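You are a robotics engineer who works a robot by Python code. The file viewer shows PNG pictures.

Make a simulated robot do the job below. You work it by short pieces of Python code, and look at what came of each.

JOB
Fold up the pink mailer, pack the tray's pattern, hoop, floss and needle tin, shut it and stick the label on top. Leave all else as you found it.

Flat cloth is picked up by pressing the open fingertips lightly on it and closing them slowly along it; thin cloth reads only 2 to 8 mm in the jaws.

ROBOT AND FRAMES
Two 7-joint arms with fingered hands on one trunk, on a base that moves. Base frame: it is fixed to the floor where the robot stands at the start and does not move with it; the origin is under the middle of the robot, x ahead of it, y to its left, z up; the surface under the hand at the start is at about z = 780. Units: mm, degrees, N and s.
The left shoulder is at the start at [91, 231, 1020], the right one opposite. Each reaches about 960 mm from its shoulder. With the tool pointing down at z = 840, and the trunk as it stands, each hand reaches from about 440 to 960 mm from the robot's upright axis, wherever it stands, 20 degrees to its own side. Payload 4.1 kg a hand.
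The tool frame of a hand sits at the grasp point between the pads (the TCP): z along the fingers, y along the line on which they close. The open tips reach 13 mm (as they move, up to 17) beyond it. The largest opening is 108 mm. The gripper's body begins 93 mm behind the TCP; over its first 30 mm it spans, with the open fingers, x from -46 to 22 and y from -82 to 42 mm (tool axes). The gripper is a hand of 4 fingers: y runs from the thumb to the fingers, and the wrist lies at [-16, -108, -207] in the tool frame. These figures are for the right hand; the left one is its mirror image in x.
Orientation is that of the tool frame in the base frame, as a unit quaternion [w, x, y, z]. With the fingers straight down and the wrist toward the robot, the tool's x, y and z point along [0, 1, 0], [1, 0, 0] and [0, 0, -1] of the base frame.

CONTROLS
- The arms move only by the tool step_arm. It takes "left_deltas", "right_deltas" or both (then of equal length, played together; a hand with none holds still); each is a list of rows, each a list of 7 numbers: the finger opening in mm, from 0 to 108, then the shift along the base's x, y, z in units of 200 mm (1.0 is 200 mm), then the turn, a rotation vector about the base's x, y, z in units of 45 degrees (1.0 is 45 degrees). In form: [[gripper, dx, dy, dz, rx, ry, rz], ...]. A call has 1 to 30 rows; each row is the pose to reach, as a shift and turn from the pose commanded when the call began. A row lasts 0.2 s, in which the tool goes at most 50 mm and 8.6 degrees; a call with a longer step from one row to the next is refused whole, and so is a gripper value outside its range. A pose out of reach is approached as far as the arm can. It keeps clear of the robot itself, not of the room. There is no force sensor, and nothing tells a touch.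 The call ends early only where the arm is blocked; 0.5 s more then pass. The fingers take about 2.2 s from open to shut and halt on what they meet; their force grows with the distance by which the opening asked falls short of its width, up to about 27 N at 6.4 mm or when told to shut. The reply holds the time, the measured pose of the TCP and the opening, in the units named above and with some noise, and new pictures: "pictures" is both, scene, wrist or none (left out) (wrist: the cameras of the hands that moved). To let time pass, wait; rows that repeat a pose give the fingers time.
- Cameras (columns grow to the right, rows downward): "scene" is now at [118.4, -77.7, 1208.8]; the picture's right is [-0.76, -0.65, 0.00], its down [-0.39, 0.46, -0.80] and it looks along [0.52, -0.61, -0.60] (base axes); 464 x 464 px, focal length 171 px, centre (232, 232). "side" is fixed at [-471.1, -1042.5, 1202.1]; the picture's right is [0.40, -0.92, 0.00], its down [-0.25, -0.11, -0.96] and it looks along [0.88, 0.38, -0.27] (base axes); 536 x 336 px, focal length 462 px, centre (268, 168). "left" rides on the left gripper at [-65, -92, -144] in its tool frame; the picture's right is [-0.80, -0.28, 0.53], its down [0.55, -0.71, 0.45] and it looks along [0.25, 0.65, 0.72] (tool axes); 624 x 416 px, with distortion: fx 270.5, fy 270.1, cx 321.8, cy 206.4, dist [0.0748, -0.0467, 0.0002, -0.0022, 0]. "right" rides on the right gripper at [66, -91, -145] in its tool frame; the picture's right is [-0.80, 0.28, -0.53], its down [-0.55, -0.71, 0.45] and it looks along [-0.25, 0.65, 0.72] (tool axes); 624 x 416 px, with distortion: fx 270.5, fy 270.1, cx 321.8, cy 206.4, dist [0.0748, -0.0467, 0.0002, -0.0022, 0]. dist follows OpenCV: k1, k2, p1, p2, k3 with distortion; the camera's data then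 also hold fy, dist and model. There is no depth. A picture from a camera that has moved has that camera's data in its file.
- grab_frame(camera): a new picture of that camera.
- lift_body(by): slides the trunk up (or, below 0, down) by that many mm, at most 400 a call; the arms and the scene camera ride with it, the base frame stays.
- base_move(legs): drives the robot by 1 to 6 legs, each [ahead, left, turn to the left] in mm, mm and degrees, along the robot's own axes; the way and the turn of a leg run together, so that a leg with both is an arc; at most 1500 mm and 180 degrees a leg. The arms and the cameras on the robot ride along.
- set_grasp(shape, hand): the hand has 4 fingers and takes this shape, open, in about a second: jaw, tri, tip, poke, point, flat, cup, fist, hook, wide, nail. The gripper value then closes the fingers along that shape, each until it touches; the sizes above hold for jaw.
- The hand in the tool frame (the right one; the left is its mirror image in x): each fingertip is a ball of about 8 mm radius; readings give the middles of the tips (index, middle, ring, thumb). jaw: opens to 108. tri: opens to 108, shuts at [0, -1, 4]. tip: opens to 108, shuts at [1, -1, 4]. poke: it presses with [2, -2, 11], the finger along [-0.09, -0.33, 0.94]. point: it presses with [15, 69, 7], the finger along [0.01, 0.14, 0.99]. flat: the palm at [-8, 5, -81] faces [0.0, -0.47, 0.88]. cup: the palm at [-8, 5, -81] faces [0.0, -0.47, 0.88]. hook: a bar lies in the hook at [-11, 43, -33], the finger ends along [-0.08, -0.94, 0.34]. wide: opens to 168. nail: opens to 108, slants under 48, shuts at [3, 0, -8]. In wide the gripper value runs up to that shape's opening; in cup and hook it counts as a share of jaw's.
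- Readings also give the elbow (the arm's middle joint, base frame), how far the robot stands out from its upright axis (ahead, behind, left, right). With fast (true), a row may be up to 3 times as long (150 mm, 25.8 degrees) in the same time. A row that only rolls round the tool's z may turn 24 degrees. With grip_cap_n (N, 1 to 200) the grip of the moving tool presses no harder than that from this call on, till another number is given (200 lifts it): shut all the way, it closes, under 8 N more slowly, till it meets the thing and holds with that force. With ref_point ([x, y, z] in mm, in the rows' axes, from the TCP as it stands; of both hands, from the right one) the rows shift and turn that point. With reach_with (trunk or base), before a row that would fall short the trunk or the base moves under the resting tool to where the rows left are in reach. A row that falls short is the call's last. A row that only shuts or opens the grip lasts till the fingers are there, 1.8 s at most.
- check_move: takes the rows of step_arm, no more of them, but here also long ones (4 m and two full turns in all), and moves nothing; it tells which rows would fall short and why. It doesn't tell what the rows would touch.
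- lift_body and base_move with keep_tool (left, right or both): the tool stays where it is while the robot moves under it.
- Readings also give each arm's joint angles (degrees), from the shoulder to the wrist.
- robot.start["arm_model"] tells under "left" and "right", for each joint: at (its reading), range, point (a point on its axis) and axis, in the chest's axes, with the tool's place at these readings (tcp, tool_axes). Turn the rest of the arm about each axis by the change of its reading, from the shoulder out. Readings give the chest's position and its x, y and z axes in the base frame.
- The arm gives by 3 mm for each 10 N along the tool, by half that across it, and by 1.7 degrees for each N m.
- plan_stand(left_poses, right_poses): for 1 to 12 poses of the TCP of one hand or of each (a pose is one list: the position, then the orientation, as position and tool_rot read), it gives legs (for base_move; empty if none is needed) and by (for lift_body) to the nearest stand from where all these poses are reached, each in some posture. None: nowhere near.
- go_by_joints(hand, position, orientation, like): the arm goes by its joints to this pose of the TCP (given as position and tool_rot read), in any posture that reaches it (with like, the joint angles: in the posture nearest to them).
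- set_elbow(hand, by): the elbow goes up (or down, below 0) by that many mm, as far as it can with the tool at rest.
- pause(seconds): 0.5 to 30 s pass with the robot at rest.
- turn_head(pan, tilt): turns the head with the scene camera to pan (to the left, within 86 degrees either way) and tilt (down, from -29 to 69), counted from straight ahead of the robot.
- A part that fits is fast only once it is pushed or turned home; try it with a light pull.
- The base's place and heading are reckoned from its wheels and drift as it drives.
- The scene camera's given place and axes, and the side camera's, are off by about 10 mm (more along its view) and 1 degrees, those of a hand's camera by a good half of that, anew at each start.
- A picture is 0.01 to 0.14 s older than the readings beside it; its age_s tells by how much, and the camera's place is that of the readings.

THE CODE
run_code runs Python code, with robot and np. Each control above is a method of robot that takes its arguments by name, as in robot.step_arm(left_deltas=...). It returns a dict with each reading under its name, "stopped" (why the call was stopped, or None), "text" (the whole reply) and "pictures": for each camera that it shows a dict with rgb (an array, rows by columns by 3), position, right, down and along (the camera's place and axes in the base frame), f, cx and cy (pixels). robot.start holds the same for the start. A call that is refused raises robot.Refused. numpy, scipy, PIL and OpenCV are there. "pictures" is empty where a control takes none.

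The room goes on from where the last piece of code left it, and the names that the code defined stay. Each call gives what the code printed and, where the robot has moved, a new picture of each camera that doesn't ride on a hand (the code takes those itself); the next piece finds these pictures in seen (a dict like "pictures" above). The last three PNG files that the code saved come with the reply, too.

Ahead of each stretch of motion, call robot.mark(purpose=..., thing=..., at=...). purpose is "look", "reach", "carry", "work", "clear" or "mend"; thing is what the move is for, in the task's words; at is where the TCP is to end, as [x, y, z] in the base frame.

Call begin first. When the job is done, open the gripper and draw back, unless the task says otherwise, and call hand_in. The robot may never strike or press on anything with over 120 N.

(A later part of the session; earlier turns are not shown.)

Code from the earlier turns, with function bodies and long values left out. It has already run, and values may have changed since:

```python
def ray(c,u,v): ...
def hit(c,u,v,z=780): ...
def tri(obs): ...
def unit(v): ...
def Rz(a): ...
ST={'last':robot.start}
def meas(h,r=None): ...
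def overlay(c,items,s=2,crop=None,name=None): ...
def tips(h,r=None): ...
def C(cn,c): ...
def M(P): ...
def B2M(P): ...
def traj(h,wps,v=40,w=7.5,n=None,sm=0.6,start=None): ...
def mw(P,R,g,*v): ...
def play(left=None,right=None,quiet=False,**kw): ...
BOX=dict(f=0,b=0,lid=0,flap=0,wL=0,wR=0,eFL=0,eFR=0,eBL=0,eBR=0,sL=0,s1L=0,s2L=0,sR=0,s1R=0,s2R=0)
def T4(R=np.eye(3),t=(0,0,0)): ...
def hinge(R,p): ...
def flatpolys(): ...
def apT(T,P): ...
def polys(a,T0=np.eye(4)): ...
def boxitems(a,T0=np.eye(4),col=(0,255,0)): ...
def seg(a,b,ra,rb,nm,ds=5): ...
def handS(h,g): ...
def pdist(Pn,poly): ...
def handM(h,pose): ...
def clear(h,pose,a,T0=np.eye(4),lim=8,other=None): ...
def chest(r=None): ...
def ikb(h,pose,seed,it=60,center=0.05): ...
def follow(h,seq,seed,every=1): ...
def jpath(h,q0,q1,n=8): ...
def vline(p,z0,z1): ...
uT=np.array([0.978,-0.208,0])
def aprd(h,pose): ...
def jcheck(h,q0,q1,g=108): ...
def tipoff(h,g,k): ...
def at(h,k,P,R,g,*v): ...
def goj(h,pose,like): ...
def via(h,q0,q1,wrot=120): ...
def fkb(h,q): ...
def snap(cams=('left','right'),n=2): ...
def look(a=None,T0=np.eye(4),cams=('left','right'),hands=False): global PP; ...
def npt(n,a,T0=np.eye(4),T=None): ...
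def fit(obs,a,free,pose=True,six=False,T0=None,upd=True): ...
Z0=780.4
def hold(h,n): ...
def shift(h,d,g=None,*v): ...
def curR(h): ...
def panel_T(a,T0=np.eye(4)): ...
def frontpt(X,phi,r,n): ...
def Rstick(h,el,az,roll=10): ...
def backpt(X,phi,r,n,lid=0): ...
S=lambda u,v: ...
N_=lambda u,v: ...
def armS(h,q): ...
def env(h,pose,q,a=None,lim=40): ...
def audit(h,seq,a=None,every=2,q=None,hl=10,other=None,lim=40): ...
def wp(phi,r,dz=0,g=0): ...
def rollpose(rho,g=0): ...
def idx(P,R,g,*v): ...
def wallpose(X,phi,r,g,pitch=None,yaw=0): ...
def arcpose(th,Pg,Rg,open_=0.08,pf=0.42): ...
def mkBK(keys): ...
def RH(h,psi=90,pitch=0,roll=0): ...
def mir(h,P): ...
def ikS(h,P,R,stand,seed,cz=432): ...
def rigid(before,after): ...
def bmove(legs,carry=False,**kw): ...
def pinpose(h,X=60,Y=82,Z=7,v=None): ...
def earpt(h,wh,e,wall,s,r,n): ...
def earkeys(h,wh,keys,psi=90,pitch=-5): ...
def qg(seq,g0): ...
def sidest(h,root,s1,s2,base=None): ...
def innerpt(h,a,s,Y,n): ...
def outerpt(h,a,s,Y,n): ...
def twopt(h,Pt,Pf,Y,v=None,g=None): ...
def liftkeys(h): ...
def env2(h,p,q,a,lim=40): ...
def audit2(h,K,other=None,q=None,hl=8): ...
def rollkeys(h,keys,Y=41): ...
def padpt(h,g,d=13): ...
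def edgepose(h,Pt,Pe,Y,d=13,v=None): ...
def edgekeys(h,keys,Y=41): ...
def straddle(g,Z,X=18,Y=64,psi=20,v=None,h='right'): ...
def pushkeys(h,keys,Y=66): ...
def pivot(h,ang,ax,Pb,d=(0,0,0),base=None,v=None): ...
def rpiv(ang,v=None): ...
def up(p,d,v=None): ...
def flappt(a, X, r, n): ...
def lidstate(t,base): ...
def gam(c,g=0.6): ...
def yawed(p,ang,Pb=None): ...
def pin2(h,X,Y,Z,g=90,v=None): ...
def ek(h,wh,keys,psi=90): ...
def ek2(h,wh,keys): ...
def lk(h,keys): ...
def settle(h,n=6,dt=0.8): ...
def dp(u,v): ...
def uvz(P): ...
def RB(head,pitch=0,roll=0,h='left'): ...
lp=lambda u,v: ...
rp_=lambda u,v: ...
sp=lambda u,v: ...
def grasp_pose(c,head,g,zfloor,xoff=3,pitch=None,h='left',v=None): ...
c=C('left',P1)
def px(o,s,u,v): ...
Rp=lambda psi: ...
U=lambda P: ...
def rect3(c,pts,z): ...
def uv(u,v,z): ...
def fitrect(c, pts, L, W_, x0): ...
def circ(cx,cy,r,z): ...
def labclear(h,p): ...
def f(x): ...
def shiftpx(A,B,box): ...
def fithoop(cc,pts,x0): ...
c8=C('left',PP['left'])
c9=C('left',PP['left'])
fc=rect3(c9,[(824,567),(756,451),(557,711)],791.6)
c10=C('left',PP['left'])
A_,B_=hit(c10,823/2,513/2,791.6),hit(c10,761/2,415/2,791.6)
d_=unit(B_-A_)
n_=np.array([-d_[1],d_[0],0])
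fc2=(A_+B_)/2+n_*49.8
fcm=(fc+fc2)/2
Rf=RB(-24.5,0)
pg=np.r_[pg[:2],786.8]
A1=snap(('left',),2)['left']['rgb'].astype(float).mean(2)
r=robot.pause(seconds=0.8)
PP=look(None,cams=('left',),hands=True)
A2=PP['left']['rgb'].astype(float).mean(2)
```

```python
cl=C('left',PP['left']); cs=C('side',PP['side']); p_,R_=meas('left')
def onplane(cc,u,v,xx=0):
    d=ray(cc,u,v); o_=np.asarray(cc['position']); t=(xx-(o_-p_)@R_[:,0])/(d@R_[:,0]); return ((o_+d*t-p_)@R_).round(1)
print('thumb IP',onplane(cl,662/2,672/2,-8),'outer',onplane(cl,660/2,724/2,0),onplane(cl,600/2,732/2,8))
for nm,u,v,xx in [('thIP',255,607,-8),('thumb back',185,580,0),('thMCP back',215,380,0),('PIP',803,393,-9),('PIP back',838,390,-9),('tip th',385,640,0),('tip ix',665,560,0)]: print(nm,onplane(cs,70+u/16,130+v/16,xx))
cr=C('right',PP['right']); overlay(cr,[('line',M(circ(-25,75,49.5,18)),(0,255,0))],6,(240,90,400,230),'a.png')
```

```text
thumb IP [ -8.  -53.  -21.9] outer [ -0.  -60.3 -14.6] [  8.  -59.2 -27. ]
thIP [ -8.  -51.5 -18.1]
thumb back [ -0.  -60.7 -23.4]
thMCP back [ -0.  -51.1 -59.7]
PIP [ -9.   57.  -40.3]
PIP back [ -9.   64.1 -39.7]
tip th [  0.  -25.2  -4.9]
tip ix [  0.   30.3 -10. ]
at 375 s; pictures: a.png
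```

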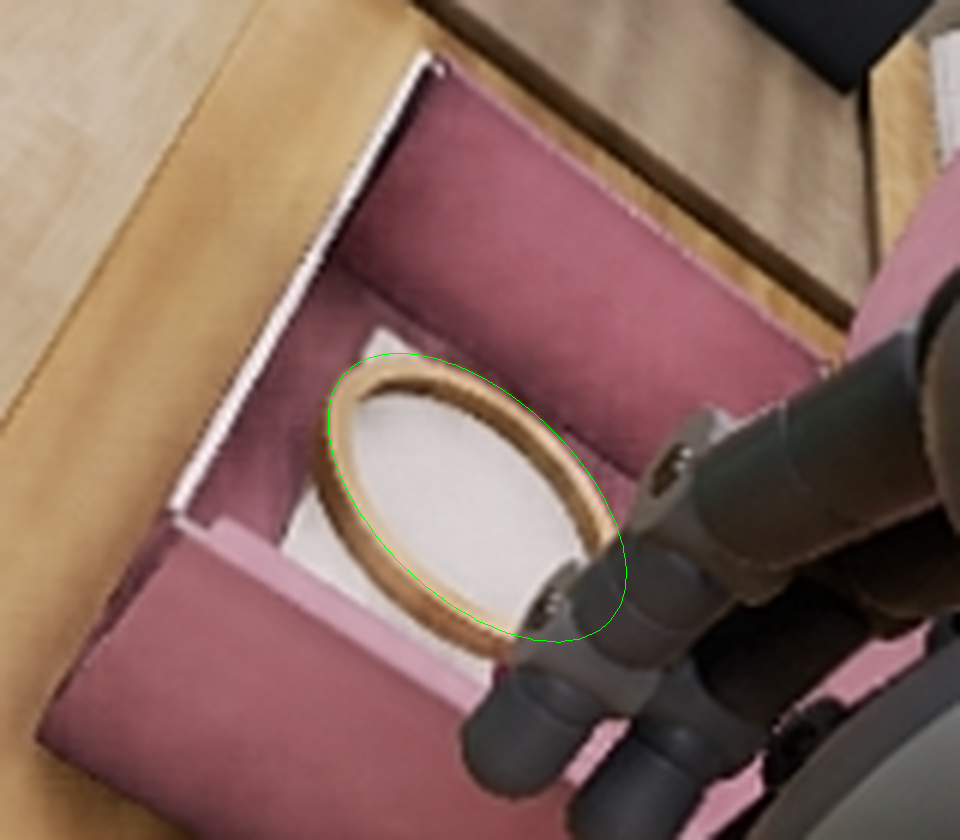

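```python
R0f=RH('left',0,0)
W=[(uv(570,60,840),RB(-23),0,22),(uv(572,-30,878),RB(-20),0,34),mw((-230,55,106),R0f,0,40),mw((-90,64,108),R0f,0,36),mw((-24,72,98),R0f,0,26),mw((-24,74,66),R0f,0,22),mw((-24,74,34),R0f,0,17),mw((-24,74,21.0),R0f,0,6)]
seq=traj('left',W,sm=0.9); print(len(seq))
play(left=seq)
print(ST['last']['left_fingertips'],B2M(tips('left')))
PP=look(BOX,cams=('left','right'))
```

```text
23
left M [-25.9  73.9  22.2] err [-1.9 -0.1  1.2] rot 0.4 gap 42.8 q [70, 33, -94, 93, 32, -64, 98] elb [-332. -178.  338.]
right M [228.4  45.4 134.1] err [ 2.2  0.  -0.9] rot 0.3 gap 58.6 q [48, 50, -35, 89, 101, -74, -51] elb [ 490. -268.  298.]
[[-1.0, 28.8, -8.0], [8.8, -3.0, -61.3], [28.1, -6.1, -69.3], [1.6, -29.9, -9.3]] [[-24.9 102.7  30.1]
 [-34.5  71.2  83.5]
 [-53.7  68.1  91.6]
 [-27.4  44.   31.6]]
at 380 s; pictures: scene, side, a.png, b.png
```

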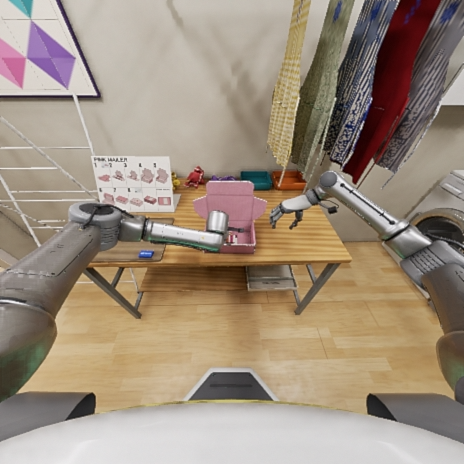

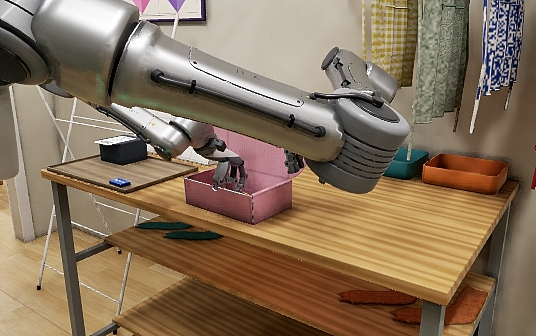

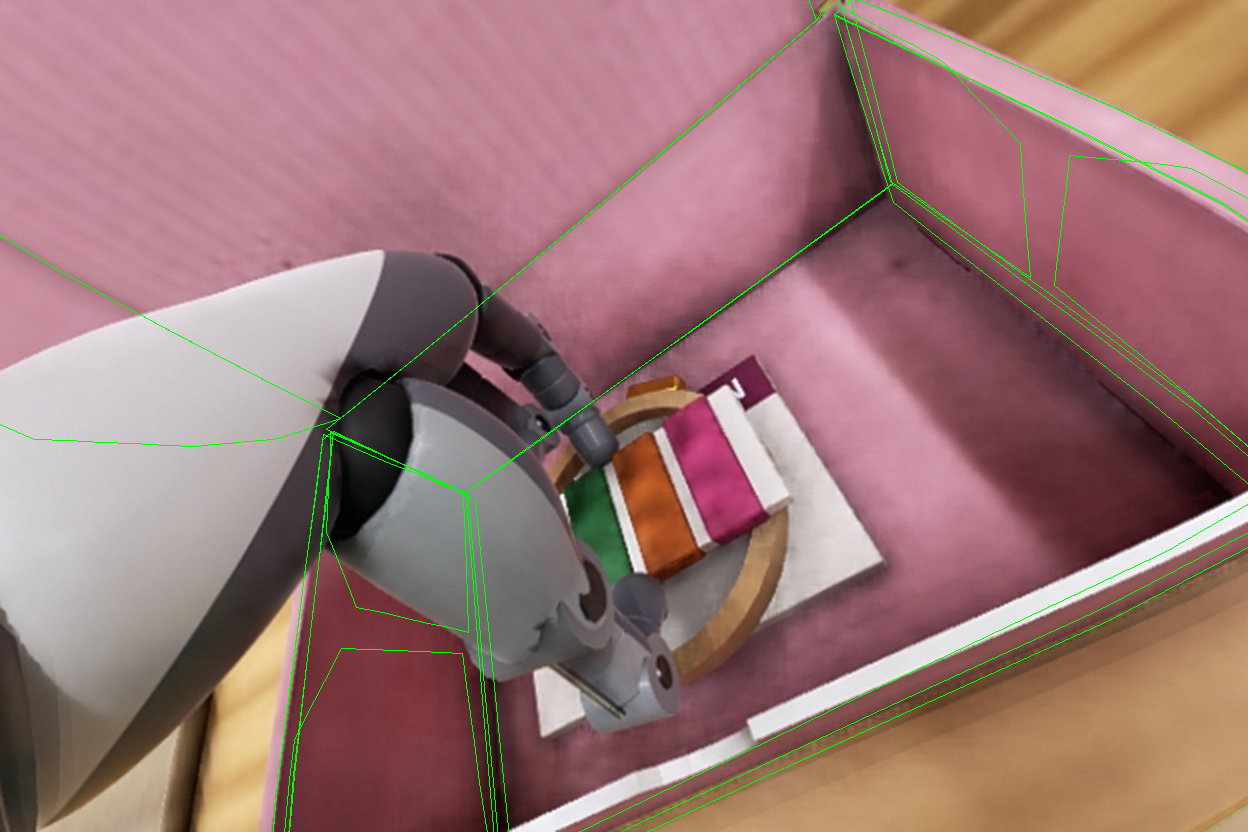

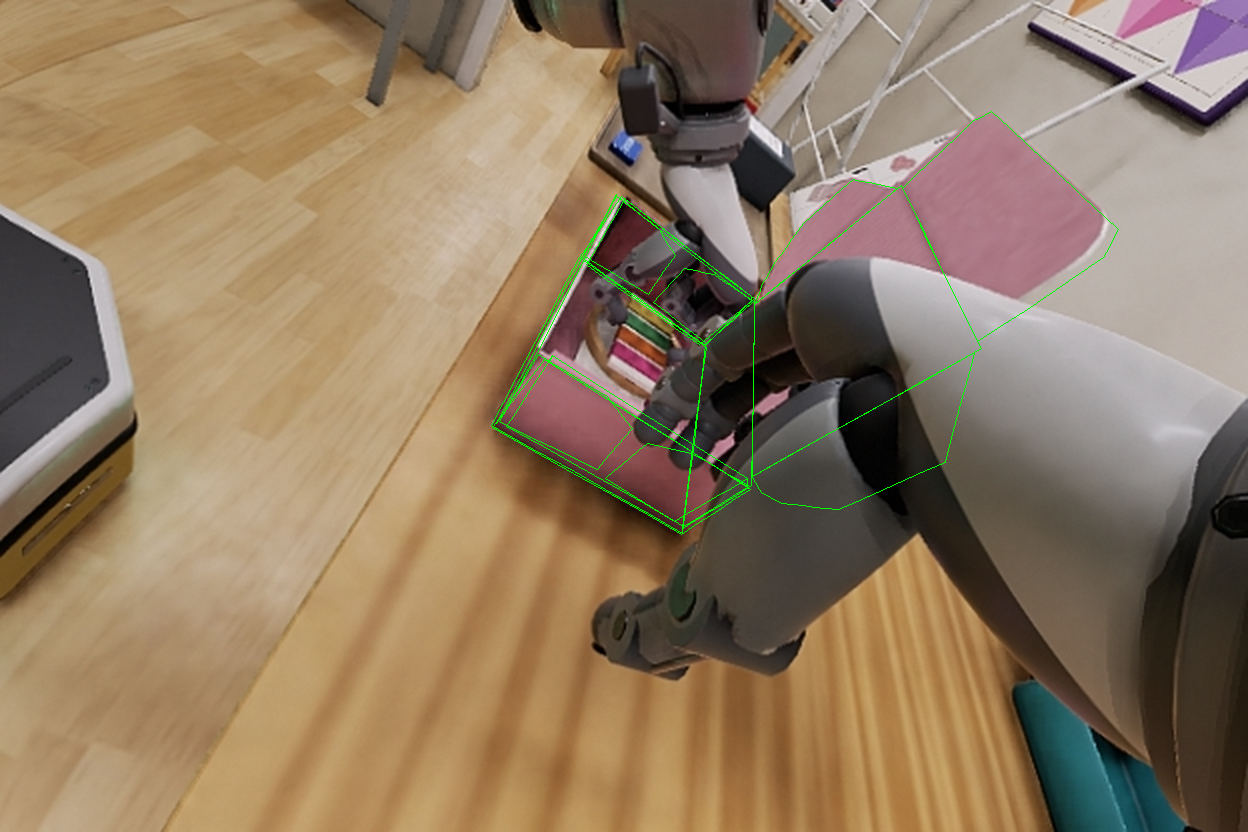

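```python
def boxwire(x):
    L,W_,zt=x[3:6]; Rm=Rz(x[2]); top=np.array([[a*L/2,b*W_/2,0] for a,b in [(-1,-1),(1,-1),(1,1),(-1,1),(-1,-1)]])@Rm.T+[x[0],x[1],zt]
    bot=top.copy(); bot[:,2]=786
    return [('line',top,(0,255,0)),('line',bot,(255,0,0))]
print(tri([(c8,*px((395,90),8,510,440)),(c9,965/2,366/2),(c10,955/2,348/2)]))
for nm,obs_ in dict(BL=[(c8,*px((395,90),8,92,600)),(c9,843/2,405/2),(c,1011/2,738/2)],BR=[(c8,*px((395,90),8,660,105)),(c9,1003/2,272/2),(c,1203/2,529/2)]).items():
    X,e=tri(obs_); print(nm,X,uvz(X),e)
x=[524,-149,72,62,38,796]
overlay(c8,boxwire(x),8,(395,90,535,210),'a.png'); overlay(cs,boxwire(x),28,(105,172,137,194),'b.png'); overlay(c,boxwire(x),6,(490,250,624,416),'c.png')
```

```text
(array([ 530.6, -144. ,  792.9]), [array([-0.1, -0.3]), array([-1.7, -0.5]), array([1.6, 0.7])])
BL [ 552.3 -118.4  793.8] [564.8  -0.9 793.8] [array([0.1, 0.2]), array([ 0.4, -0.6]), array([-0.7,  0.5])]
BR [ 536.  -173.9  796.2] [560.4 -58.6 796.2] [array([ 0.2, -0.1]), array([-0.2,  0.1]), array([-0.,  0.])]
at 380 s; pictures: a.png, b.png, c.png
```

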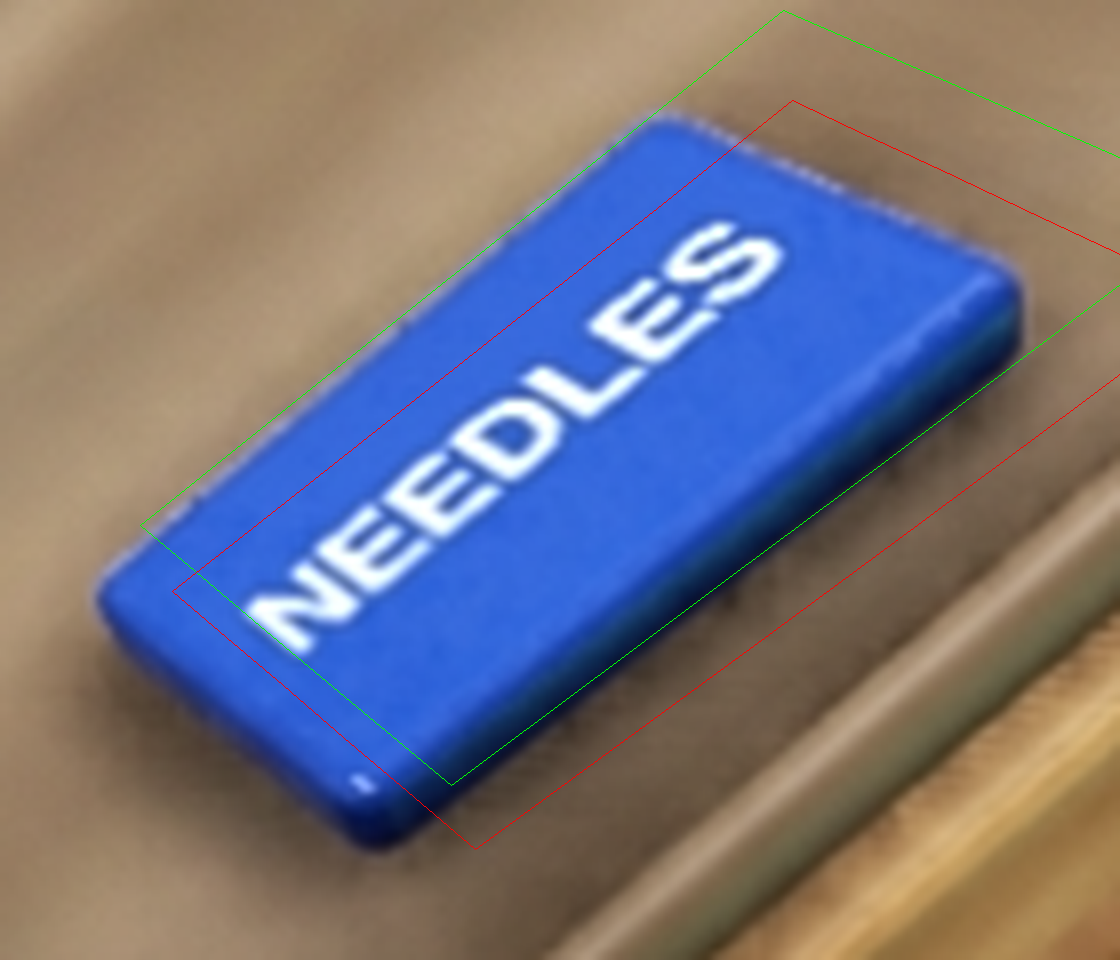

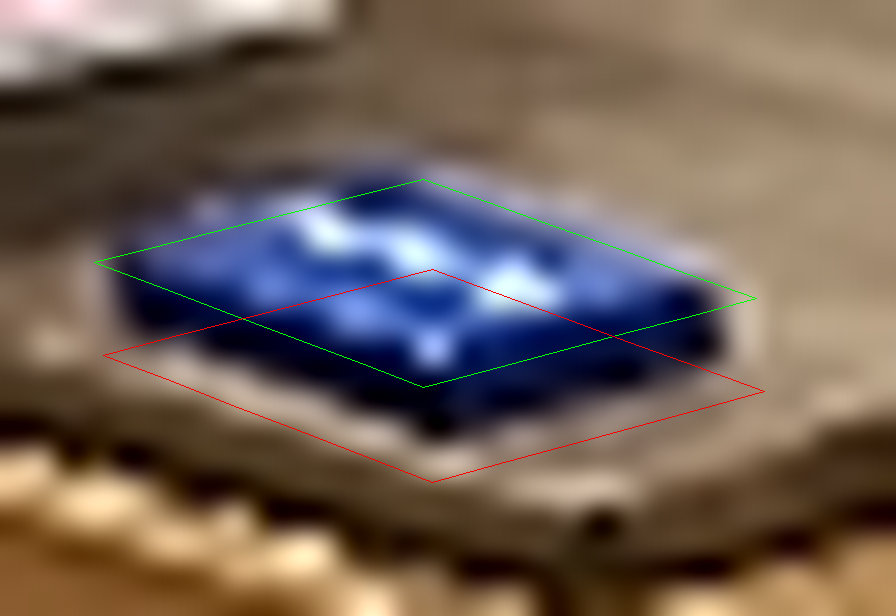

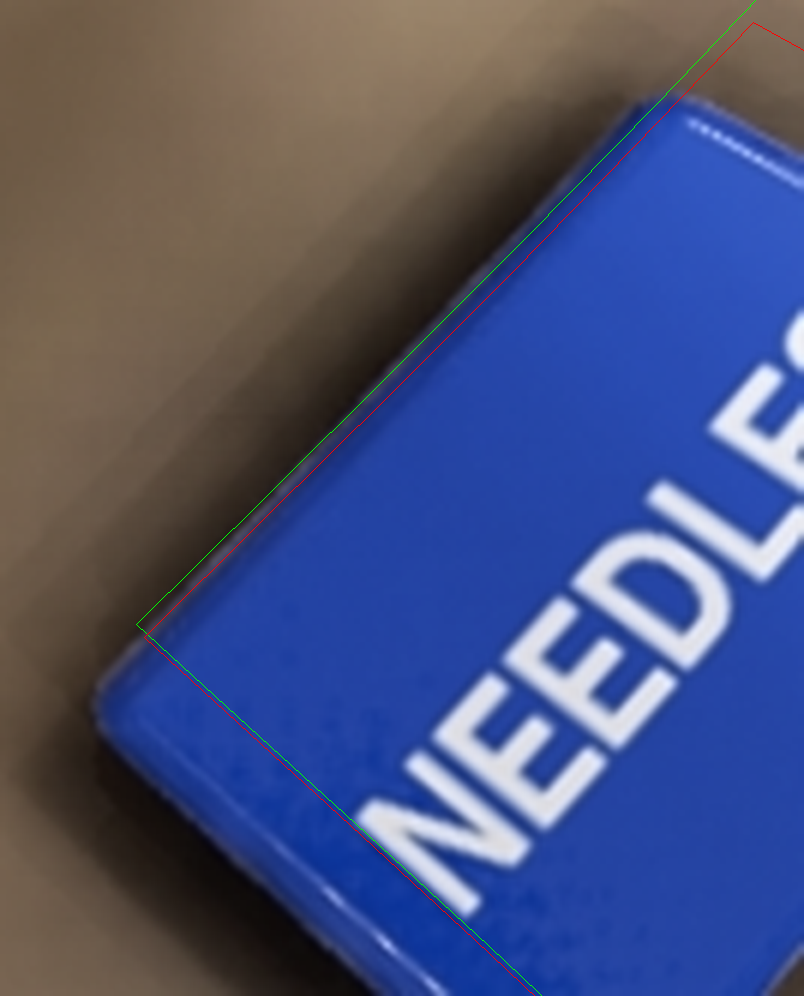

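```python
cl=C('left',PP['left']); print('pattern right edge',[B2M(hit(cl,u/2,v/2,Z0+8.5)) for u,v in [(885,563),(753,355),(541,738)]],'wall foot',[B2M(hit(cl,u/2,v/2,Z0+2.5)) for u,v in [(968,268),(1172,450)]])
Rt=RB(-16.4,0); tc=np.array([527.9,-141.4])
robot.mark(purpose='clear',thing='floss',at=M((-24,72,100)).round().tolist())
rel=mw((-24,74,20.5),R0f,50)
play(left=[(rel[0],rel[1],0),rel,rel],quiet=True); print(ST['last']['left_finger_gap'])
robot.mark(purpose='reach',thing='needle tin',at=[528,-141,793])
W=[mw((-24,74,36),R0f,50,14),mw((-27,72,72),R0f,50,30),mw((-60,60,102),R0f,50,36),mw((-200,30,100),R0f,46,46),(np.r_[tc+[-3,-25],850],Rt,46,40),(np.r_[tc,816],Rt,46,22)]
seq=traj('left',W,sm=0.8,start=rel); seq=[(p,R_,50 if B2M(p)[0]>-100 else 46) for p,R_,g in seq]; print(len(seq))
play(left=seq); print(ST['last']['left_fingertips'])
PP=look(None,cams=('left','right'),hands=True)
```

```text
pattern right edge [array([34.7, 29.8,  8.5]), array([ 36. , 114.2,   8.5]), array([-84.3,  32.7,   8.5])] wall foot [array([105.6,  98.7,   2.5]), array([102.2,  24.2,   2.5])]
51.2
15
left M [-379.5   -8.9   35. ] err [-0.8  2.1 -0.6] rot 0.4 gap 46.8 q [55, 78, -93, 110, 23, -35, 85] elb [-569. -359.  419.]
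right M [227.5  45.8 135.5] err [1.2 0.4 0.5] rot 0.5 gap 58.6 q [48, 50, -35, 88, 101, -74, -52] elb [ 489. -270.  302.]
[[-0.5, 30.9, -6.9], [9.1, -3.7, -51.2], [26.7, -7.9, -59.6], [1.7, -31.2, -8.9]]
at 386 s; pictures: scene, side, a.png, b.png
```

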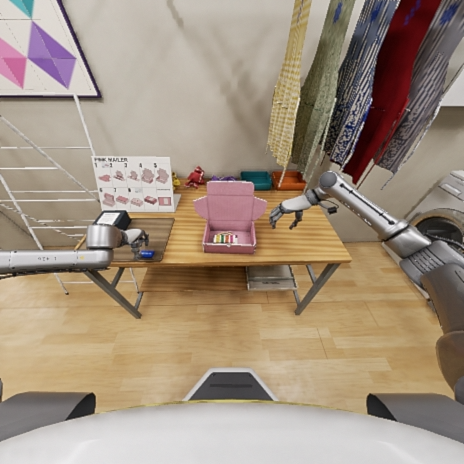

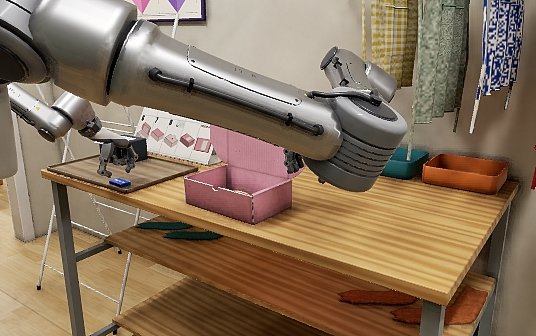

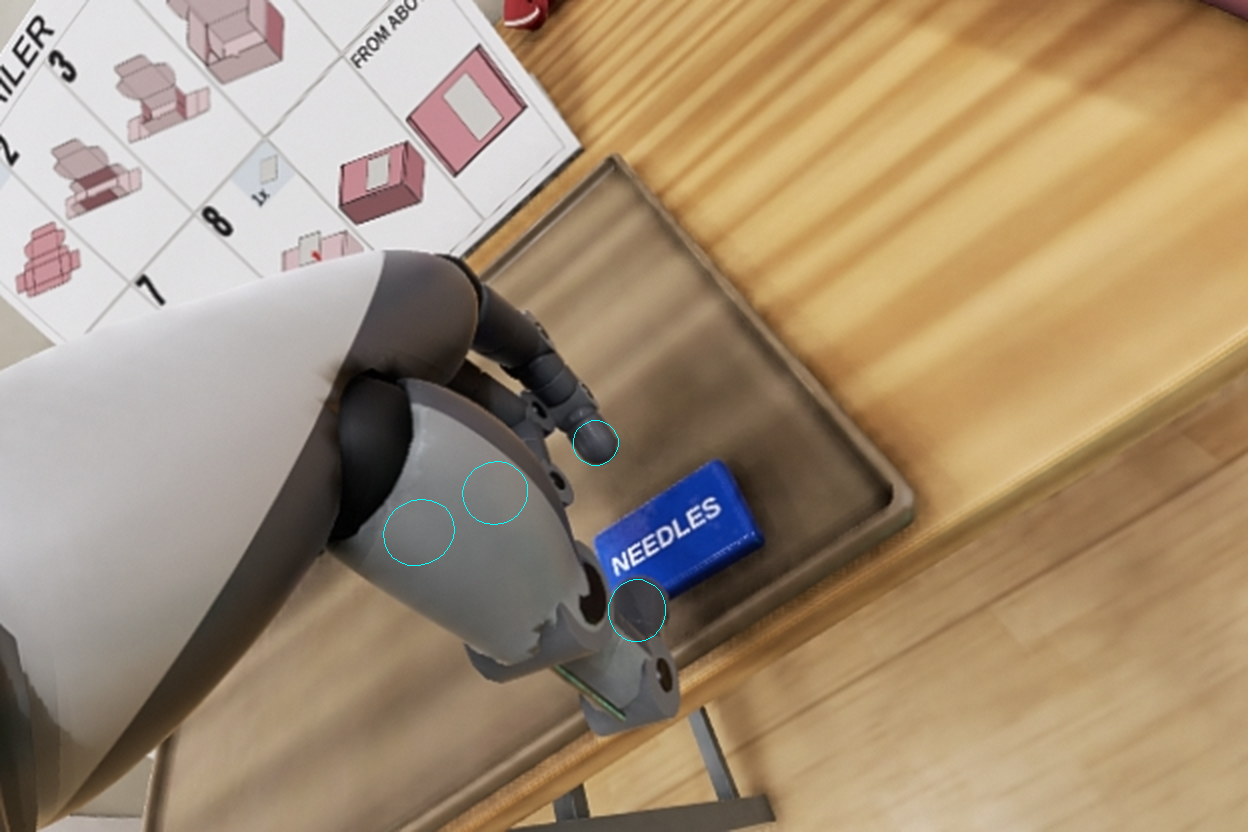

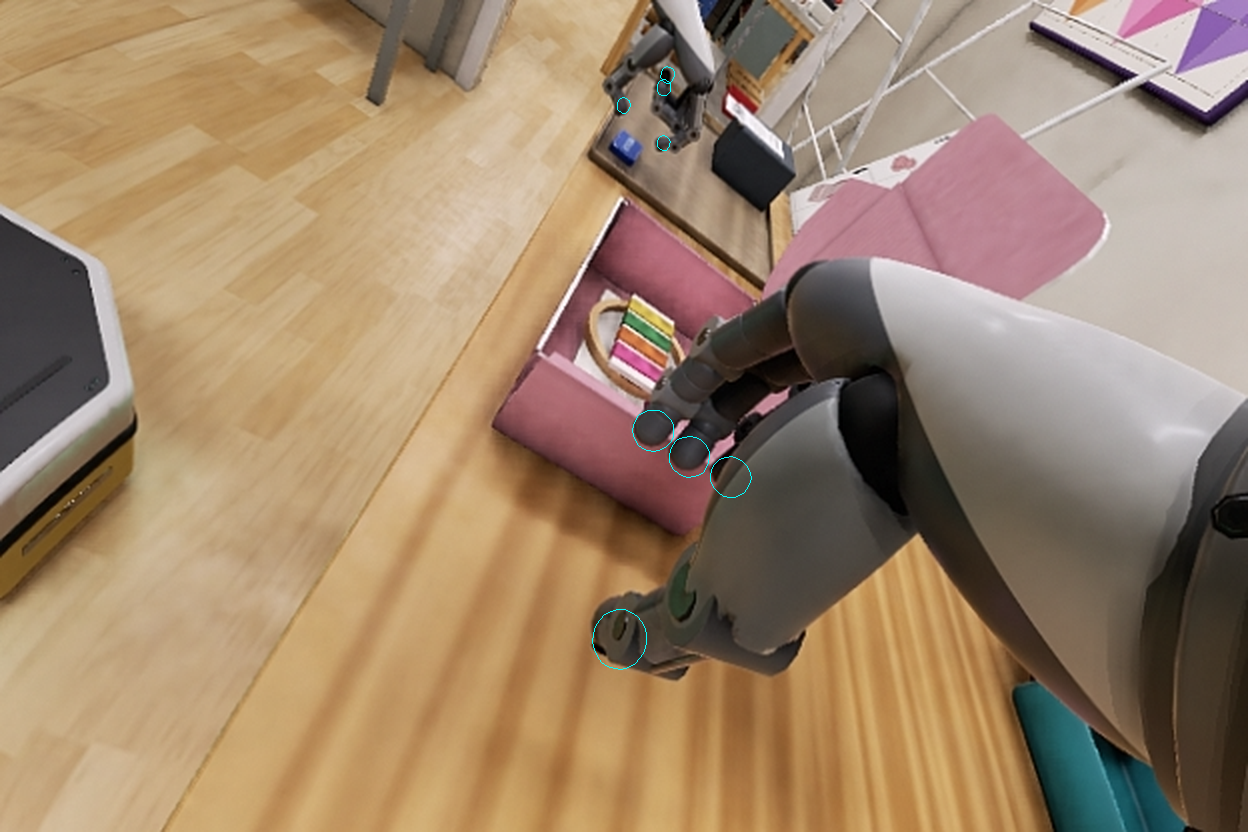

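```python
cl=C('left',PP['left'])
t2=rect3(cl,[(717,457),(592,540),(761,533)],796)
print('rim',[uvz(hit(cl,u/2,v/2,793)) for u,v in [(890,500),(700,640)]])
tcm=(t2[:2]*2+tc)/3
pg=np.r_[tcm+Rt[:2,1]*1.5,792.0]; print(uvz(pg))
play(left=traj('left',[(np.r_[pg[:2],806],Rt,46,10),(pg,Rt,46,6)])); print(tips('left')[[0,3]])
play(left=[(pg,Rt,0)],grip_cap_n=6); print(ST['last']['left_fingertips'],tips('left')[[0,3]])
robot.mark(purpose='carry',thing='needle tin',at=M((68,74,10)).round().tolist())
play(left=[(pg+[0,0,z]+uT*z*0.3,Rt,0) for z in (0,0,3,10,18)]); print(ST['last']['left_fingertips'],tips('left')[[0,3]])
A1=snap(('left',),2)['left']['rgb'].astype(float).mean(2)
r=robot.pause(seconds=0.7); ST['last']=r; print(r['left_finger_gap'],r['left_fingertips'])
PP=look(None,cams=('left',),hands=True); A2=PP['left']['rgb'].astype(float).mean(2)
try: print(shiftpx(A1,A2,(305,232,350,270)))
except Exception as e: print(e)
overlay(C('side',PP['side']),[],16,(80,135,160,200),'b.png')
```

```text
sides 58.1 32.9 headings 74.8 166.9 centre [ 527.9 -144.2  796. ] [546.3 -31.2 796. ]
rim [array([516. , -96.7, 793. ]), array([512.1, -25.3, 793. ])]
[547.6 -30.4 792. ]
left M [-376.3   -9.1   13.2] err [ 0.5 -0.1  1.6] rot 0.6 gap 45.5 q [53, 76, -94, 107, 19, -34, 88] elb [-565. -353.  402.]
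right M [227.6  45.7 135.4] err [1.4 0.4 0.4] rot 0.5 gap 58.6 q [48, 50, -35, 88, 101, -74, -52] elb [ 489. -270.  302.]
[[ 558.7 -153.   800.5]
 [ 499.5 -134.   802.5]]
left M [-376.1   -8.8   11.5] err [ 0.7  0.2 -0.1] rot 0.4 gap 29.4 q [53, 76, -94, 107, 19, -34, 88] elb [-562. -355.  401.]
right M [227.6  45.7 135.6] err [1.4 0.4 0.6] rot 0.5 gap 58.6 q [48, 50, -35, 88, 101, -74, -52] elb [ 489. -270.  302.]
[[-1.1, 21.0, -8.2], [8.9, -4.4, -55.9], [26.8, -7.9, -65.6], [0.4, -23.7, -9.5]] [[ 549.3 -151.3  800.1]
 [ 506.7 -137.5  801.4]]
left M [-376.9   -3.2   28.2] err [ 0.   0.4 -1.4] rot 0.4 gap 26.4 q [56, 77, -94, 108, 22, -35, 86] elb [-567. -353.  415.]
right M [227.5  45.8 135.5] err [1.2 0.4 0.5] rot 0.5 gap 58.6 q [48, 50, -35, 88, 101, -74, -52] elb [ 489. -270.  302.]
[[-2.1, 20.2, -6.0], [9.0, -2.7, -61.7], [26.8, -5.1, -71.1], [0.2, -22.5, -8.9]] [[ 553.8 -152.5  814.6]
 [ 513.4 -138.5  817.5]]
26.0 [[-2.1, 20.2, -6.0], [9.0, -2.7, -61.7], [26.8, -5.1, -71.1], [0.2, -22.5, -8.9]]
[0.4 0.2]
at 391 s; pictures: scene, side, a.png, b.png
```

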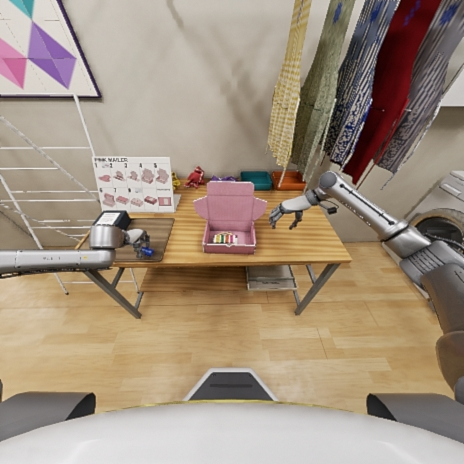

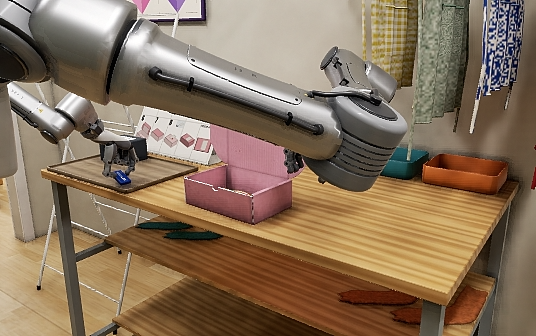

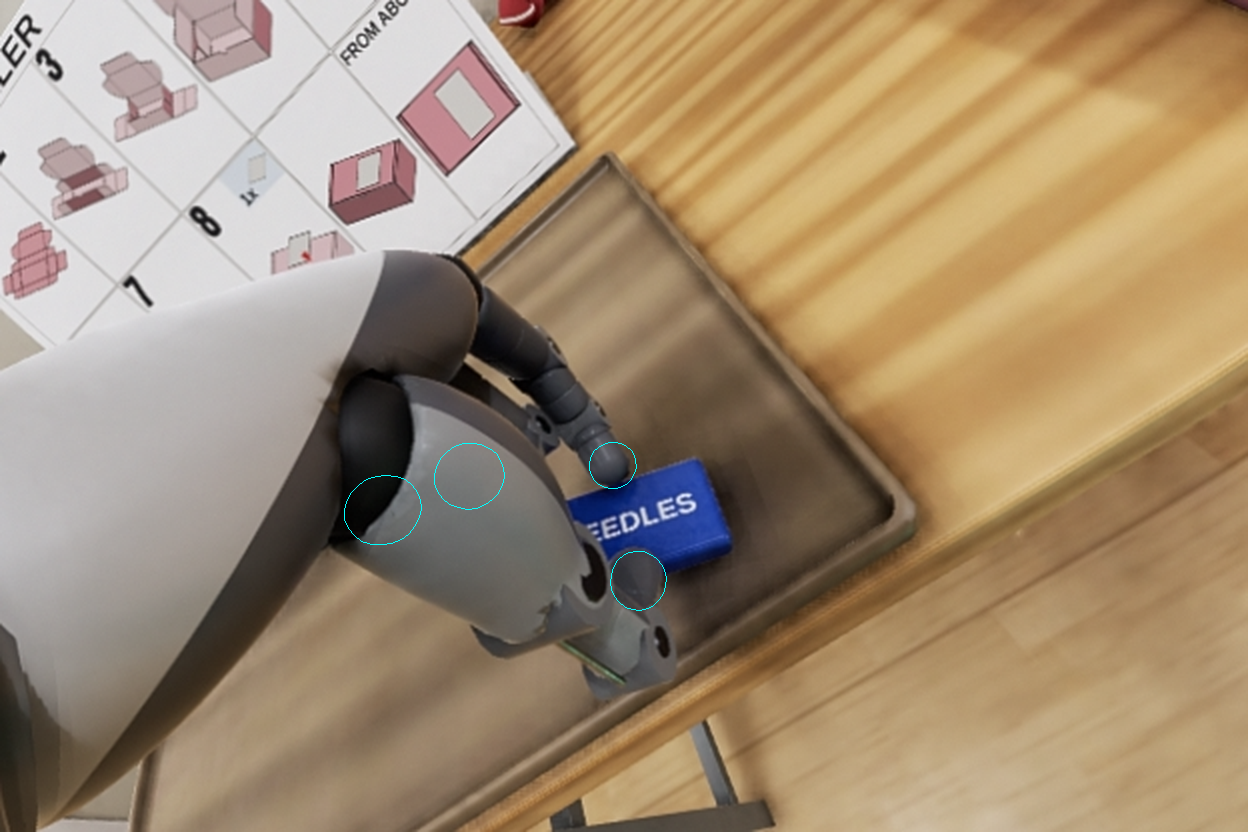

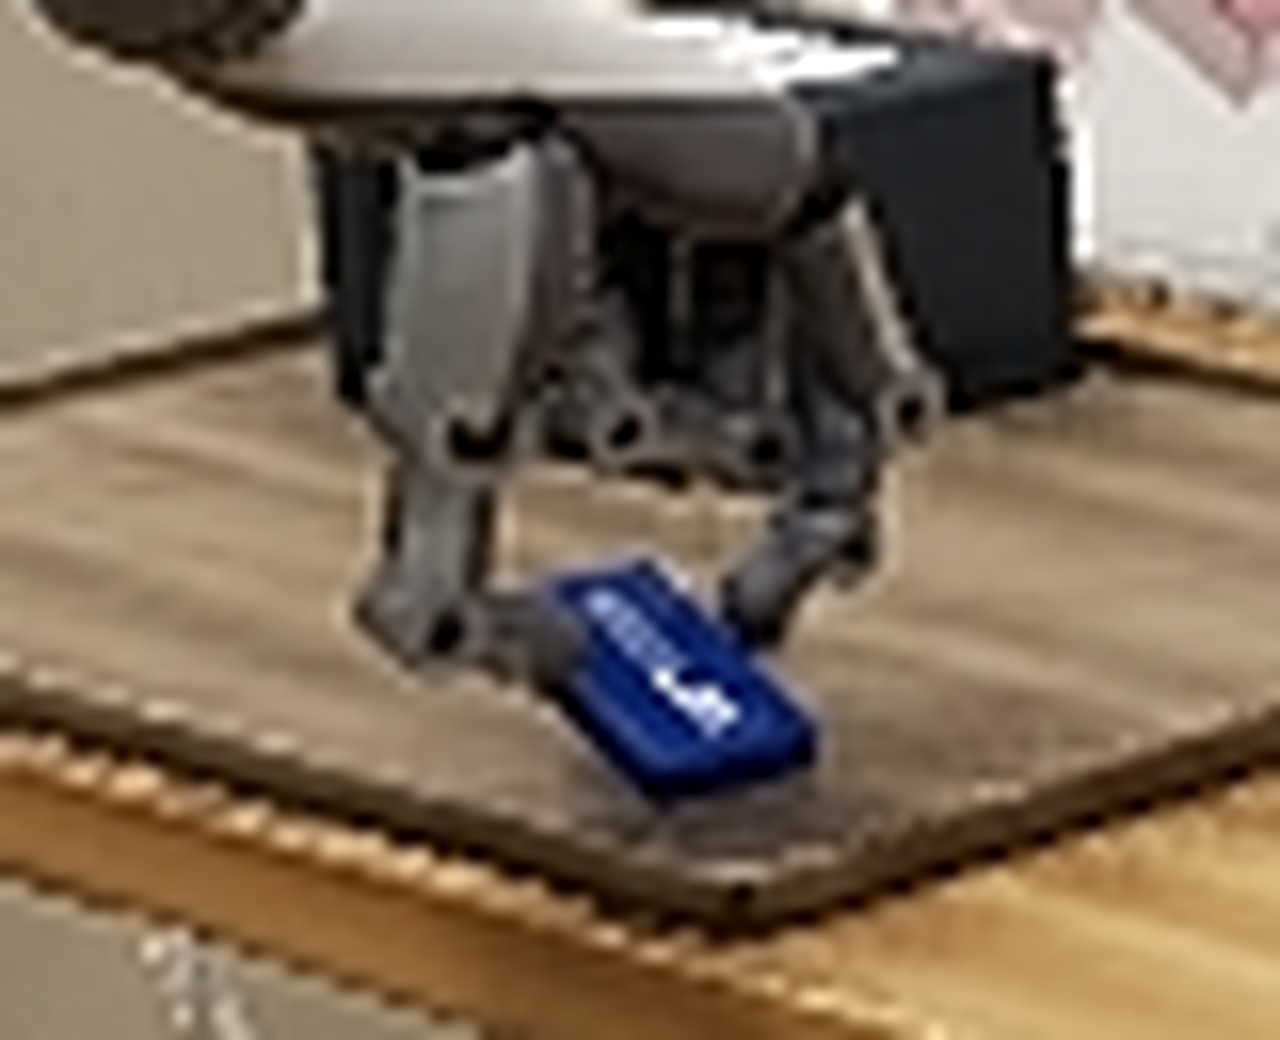

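```python
robot.mark(purpose='mend',thing='needle tin',at=uv(572,-31,787).round().tolist())
seq=[(uv(562,-30.5,807),Rt,0),(uv(570,-30.5,801),Rt,0),(uv(572,-30.5,795),Rt,0),(uv(572,-30.5,792),Rt,0),(uv(572,-30.5,792),Rt,45),(uv(572,-30.5,791),Rt,45)]
play(left=seq); print(ST['last']['left_fingertips'],tips('left')[[0,3]])
PP=look(None,cams=('left',),hands=True)
overlay(C('side',PP['side']),[],16,(80,135,160,200),'b.png')
```

```text
left M [-375.3   17.6   15.9] err [2.2 2.3 5.3] rot 0.7 gap 46.7 q [56, 73, -94, 103, 25, -33, 84] elb [-553. -336.  405.]
right M [227.4  46.2 135.2] err [1.1 0.8 0.2] rot 0.4 gap 58.6 q [48, 50, -35, 88, 101, -74, -52] elb [ 489. -270.  302.]
[[-0.6, 29.7, -8.2], [8.3, -3.6, -51.2], [27.0, -8.0, -59.5], [2.2, -37.3, -10.0]] [[ 583.3 -160.2  804.3]
 [ 519.6 -139.2  806.6]]
at 393 s; pictures: scene, side, a.png, b.png
```

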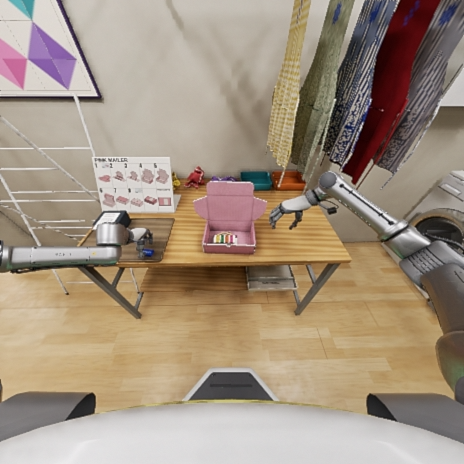

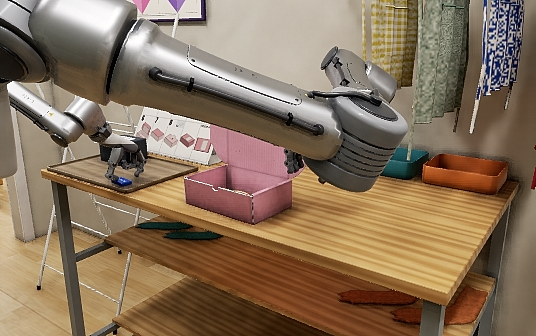

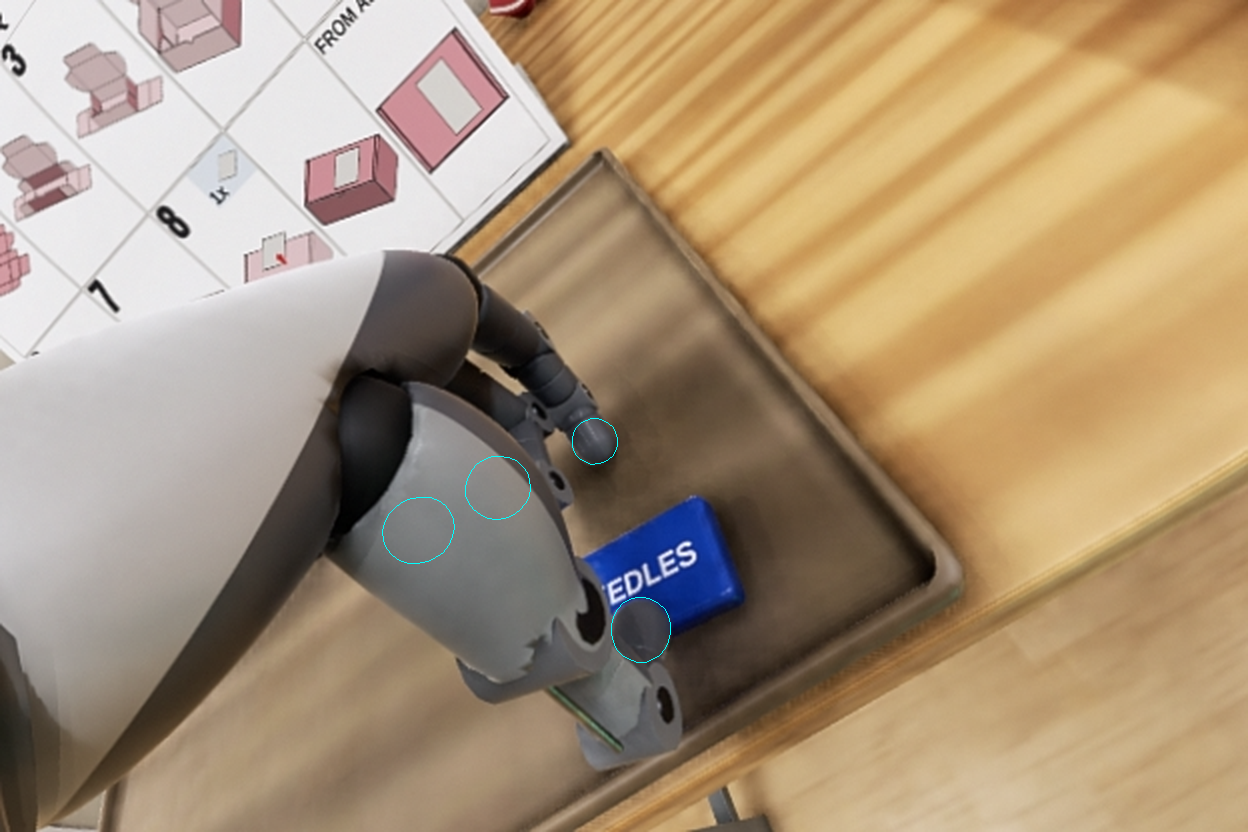

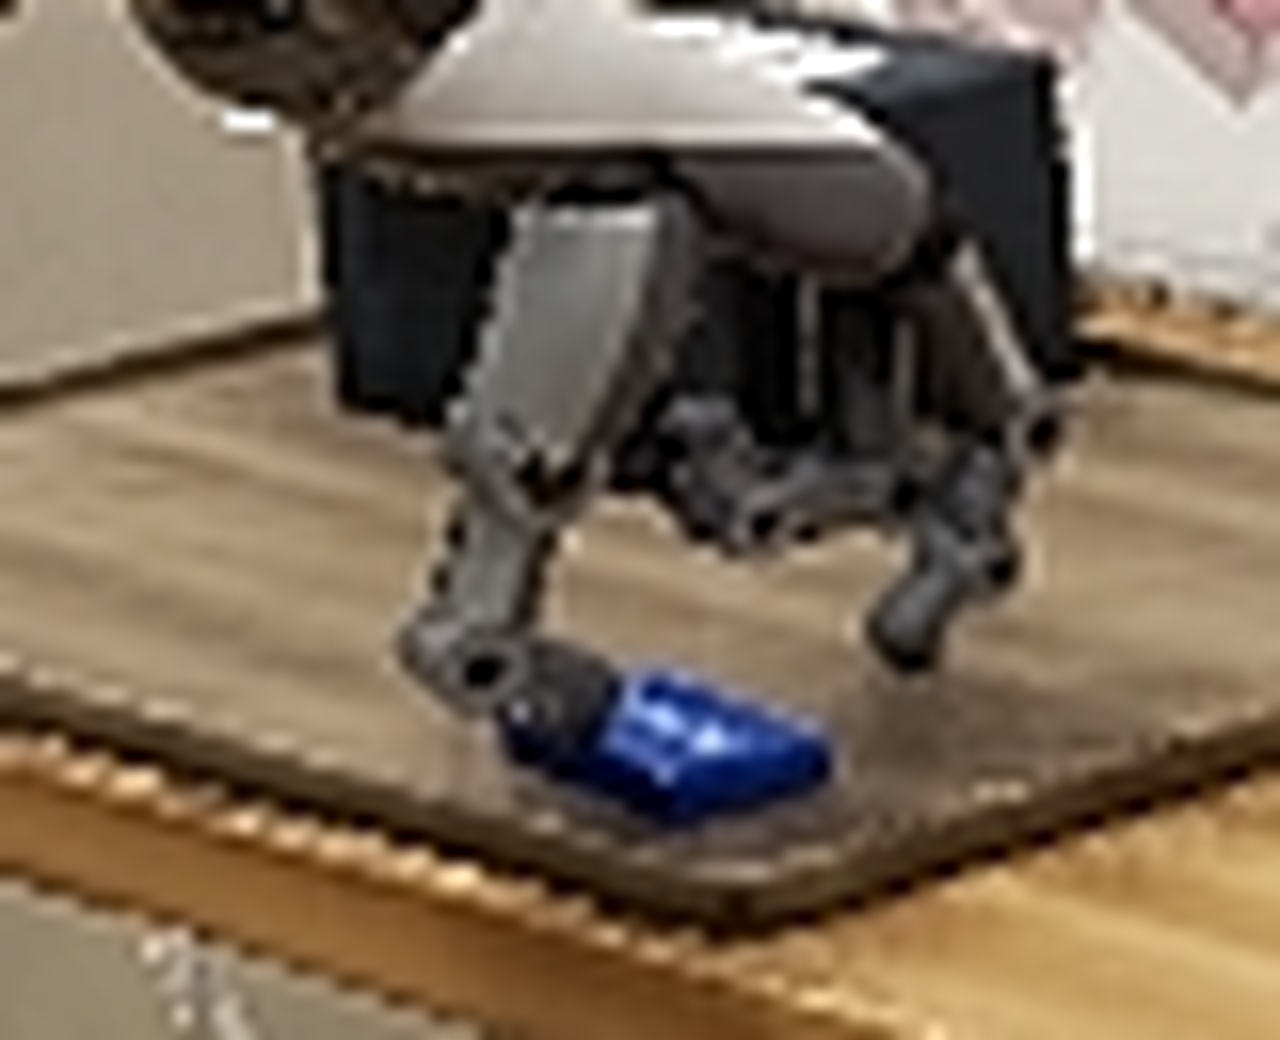

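```python
def tinpose(cl,br,fr,z=796):
    A_,B_=hit(cl,fr[0]/2,fr[1]/2,z),hit(cl,br[0]/2,br[1]/2,z); d_=unit(B_-A_); n_=np.array([-d_[1],d_[0],0]); cc=(A_+B_)/2+n_*29.5
    print('tin',cc,uvz(cc),np.linalg.norm(A_-B_).round(1),np.degrees(np.arctan2(d_[1],d_[0])).round(1)); return cc
cl=C('left',PP['left']); tinpose(cl,(697,493),(743,590))
seq=traj('left',[(uv(594,-28,792.5),Rt,45,8)],sm=0.3)
play(left=seq); print(tips('left')[[0,3]])
PP=look(None,cams=('left',),hands=True)
```

```text
tin [ 535. -141.  796.] [552.6 -26.7 796. ] 32.9 -14.8
left M [-378.8   39.1   16.7] err [2.  1.9 4.6] rot 0.6 gap 43.0 q [58, 72, -95, 99, 28, -32, 81] elb [-546. -326.  400.]
right M [227.2  46.1 135.4] err [0.9 0.8 0.4] rot 0.5 gap 58.6 q [48, 49, -35, 88, 101, -74, -52] elb [ 489. -270.  302.]
[[ 604.9 -162.1  805.1]
 [ 550.1 -144.9  806.4]]
at 394 s; pictures: scene, side, a.png
```

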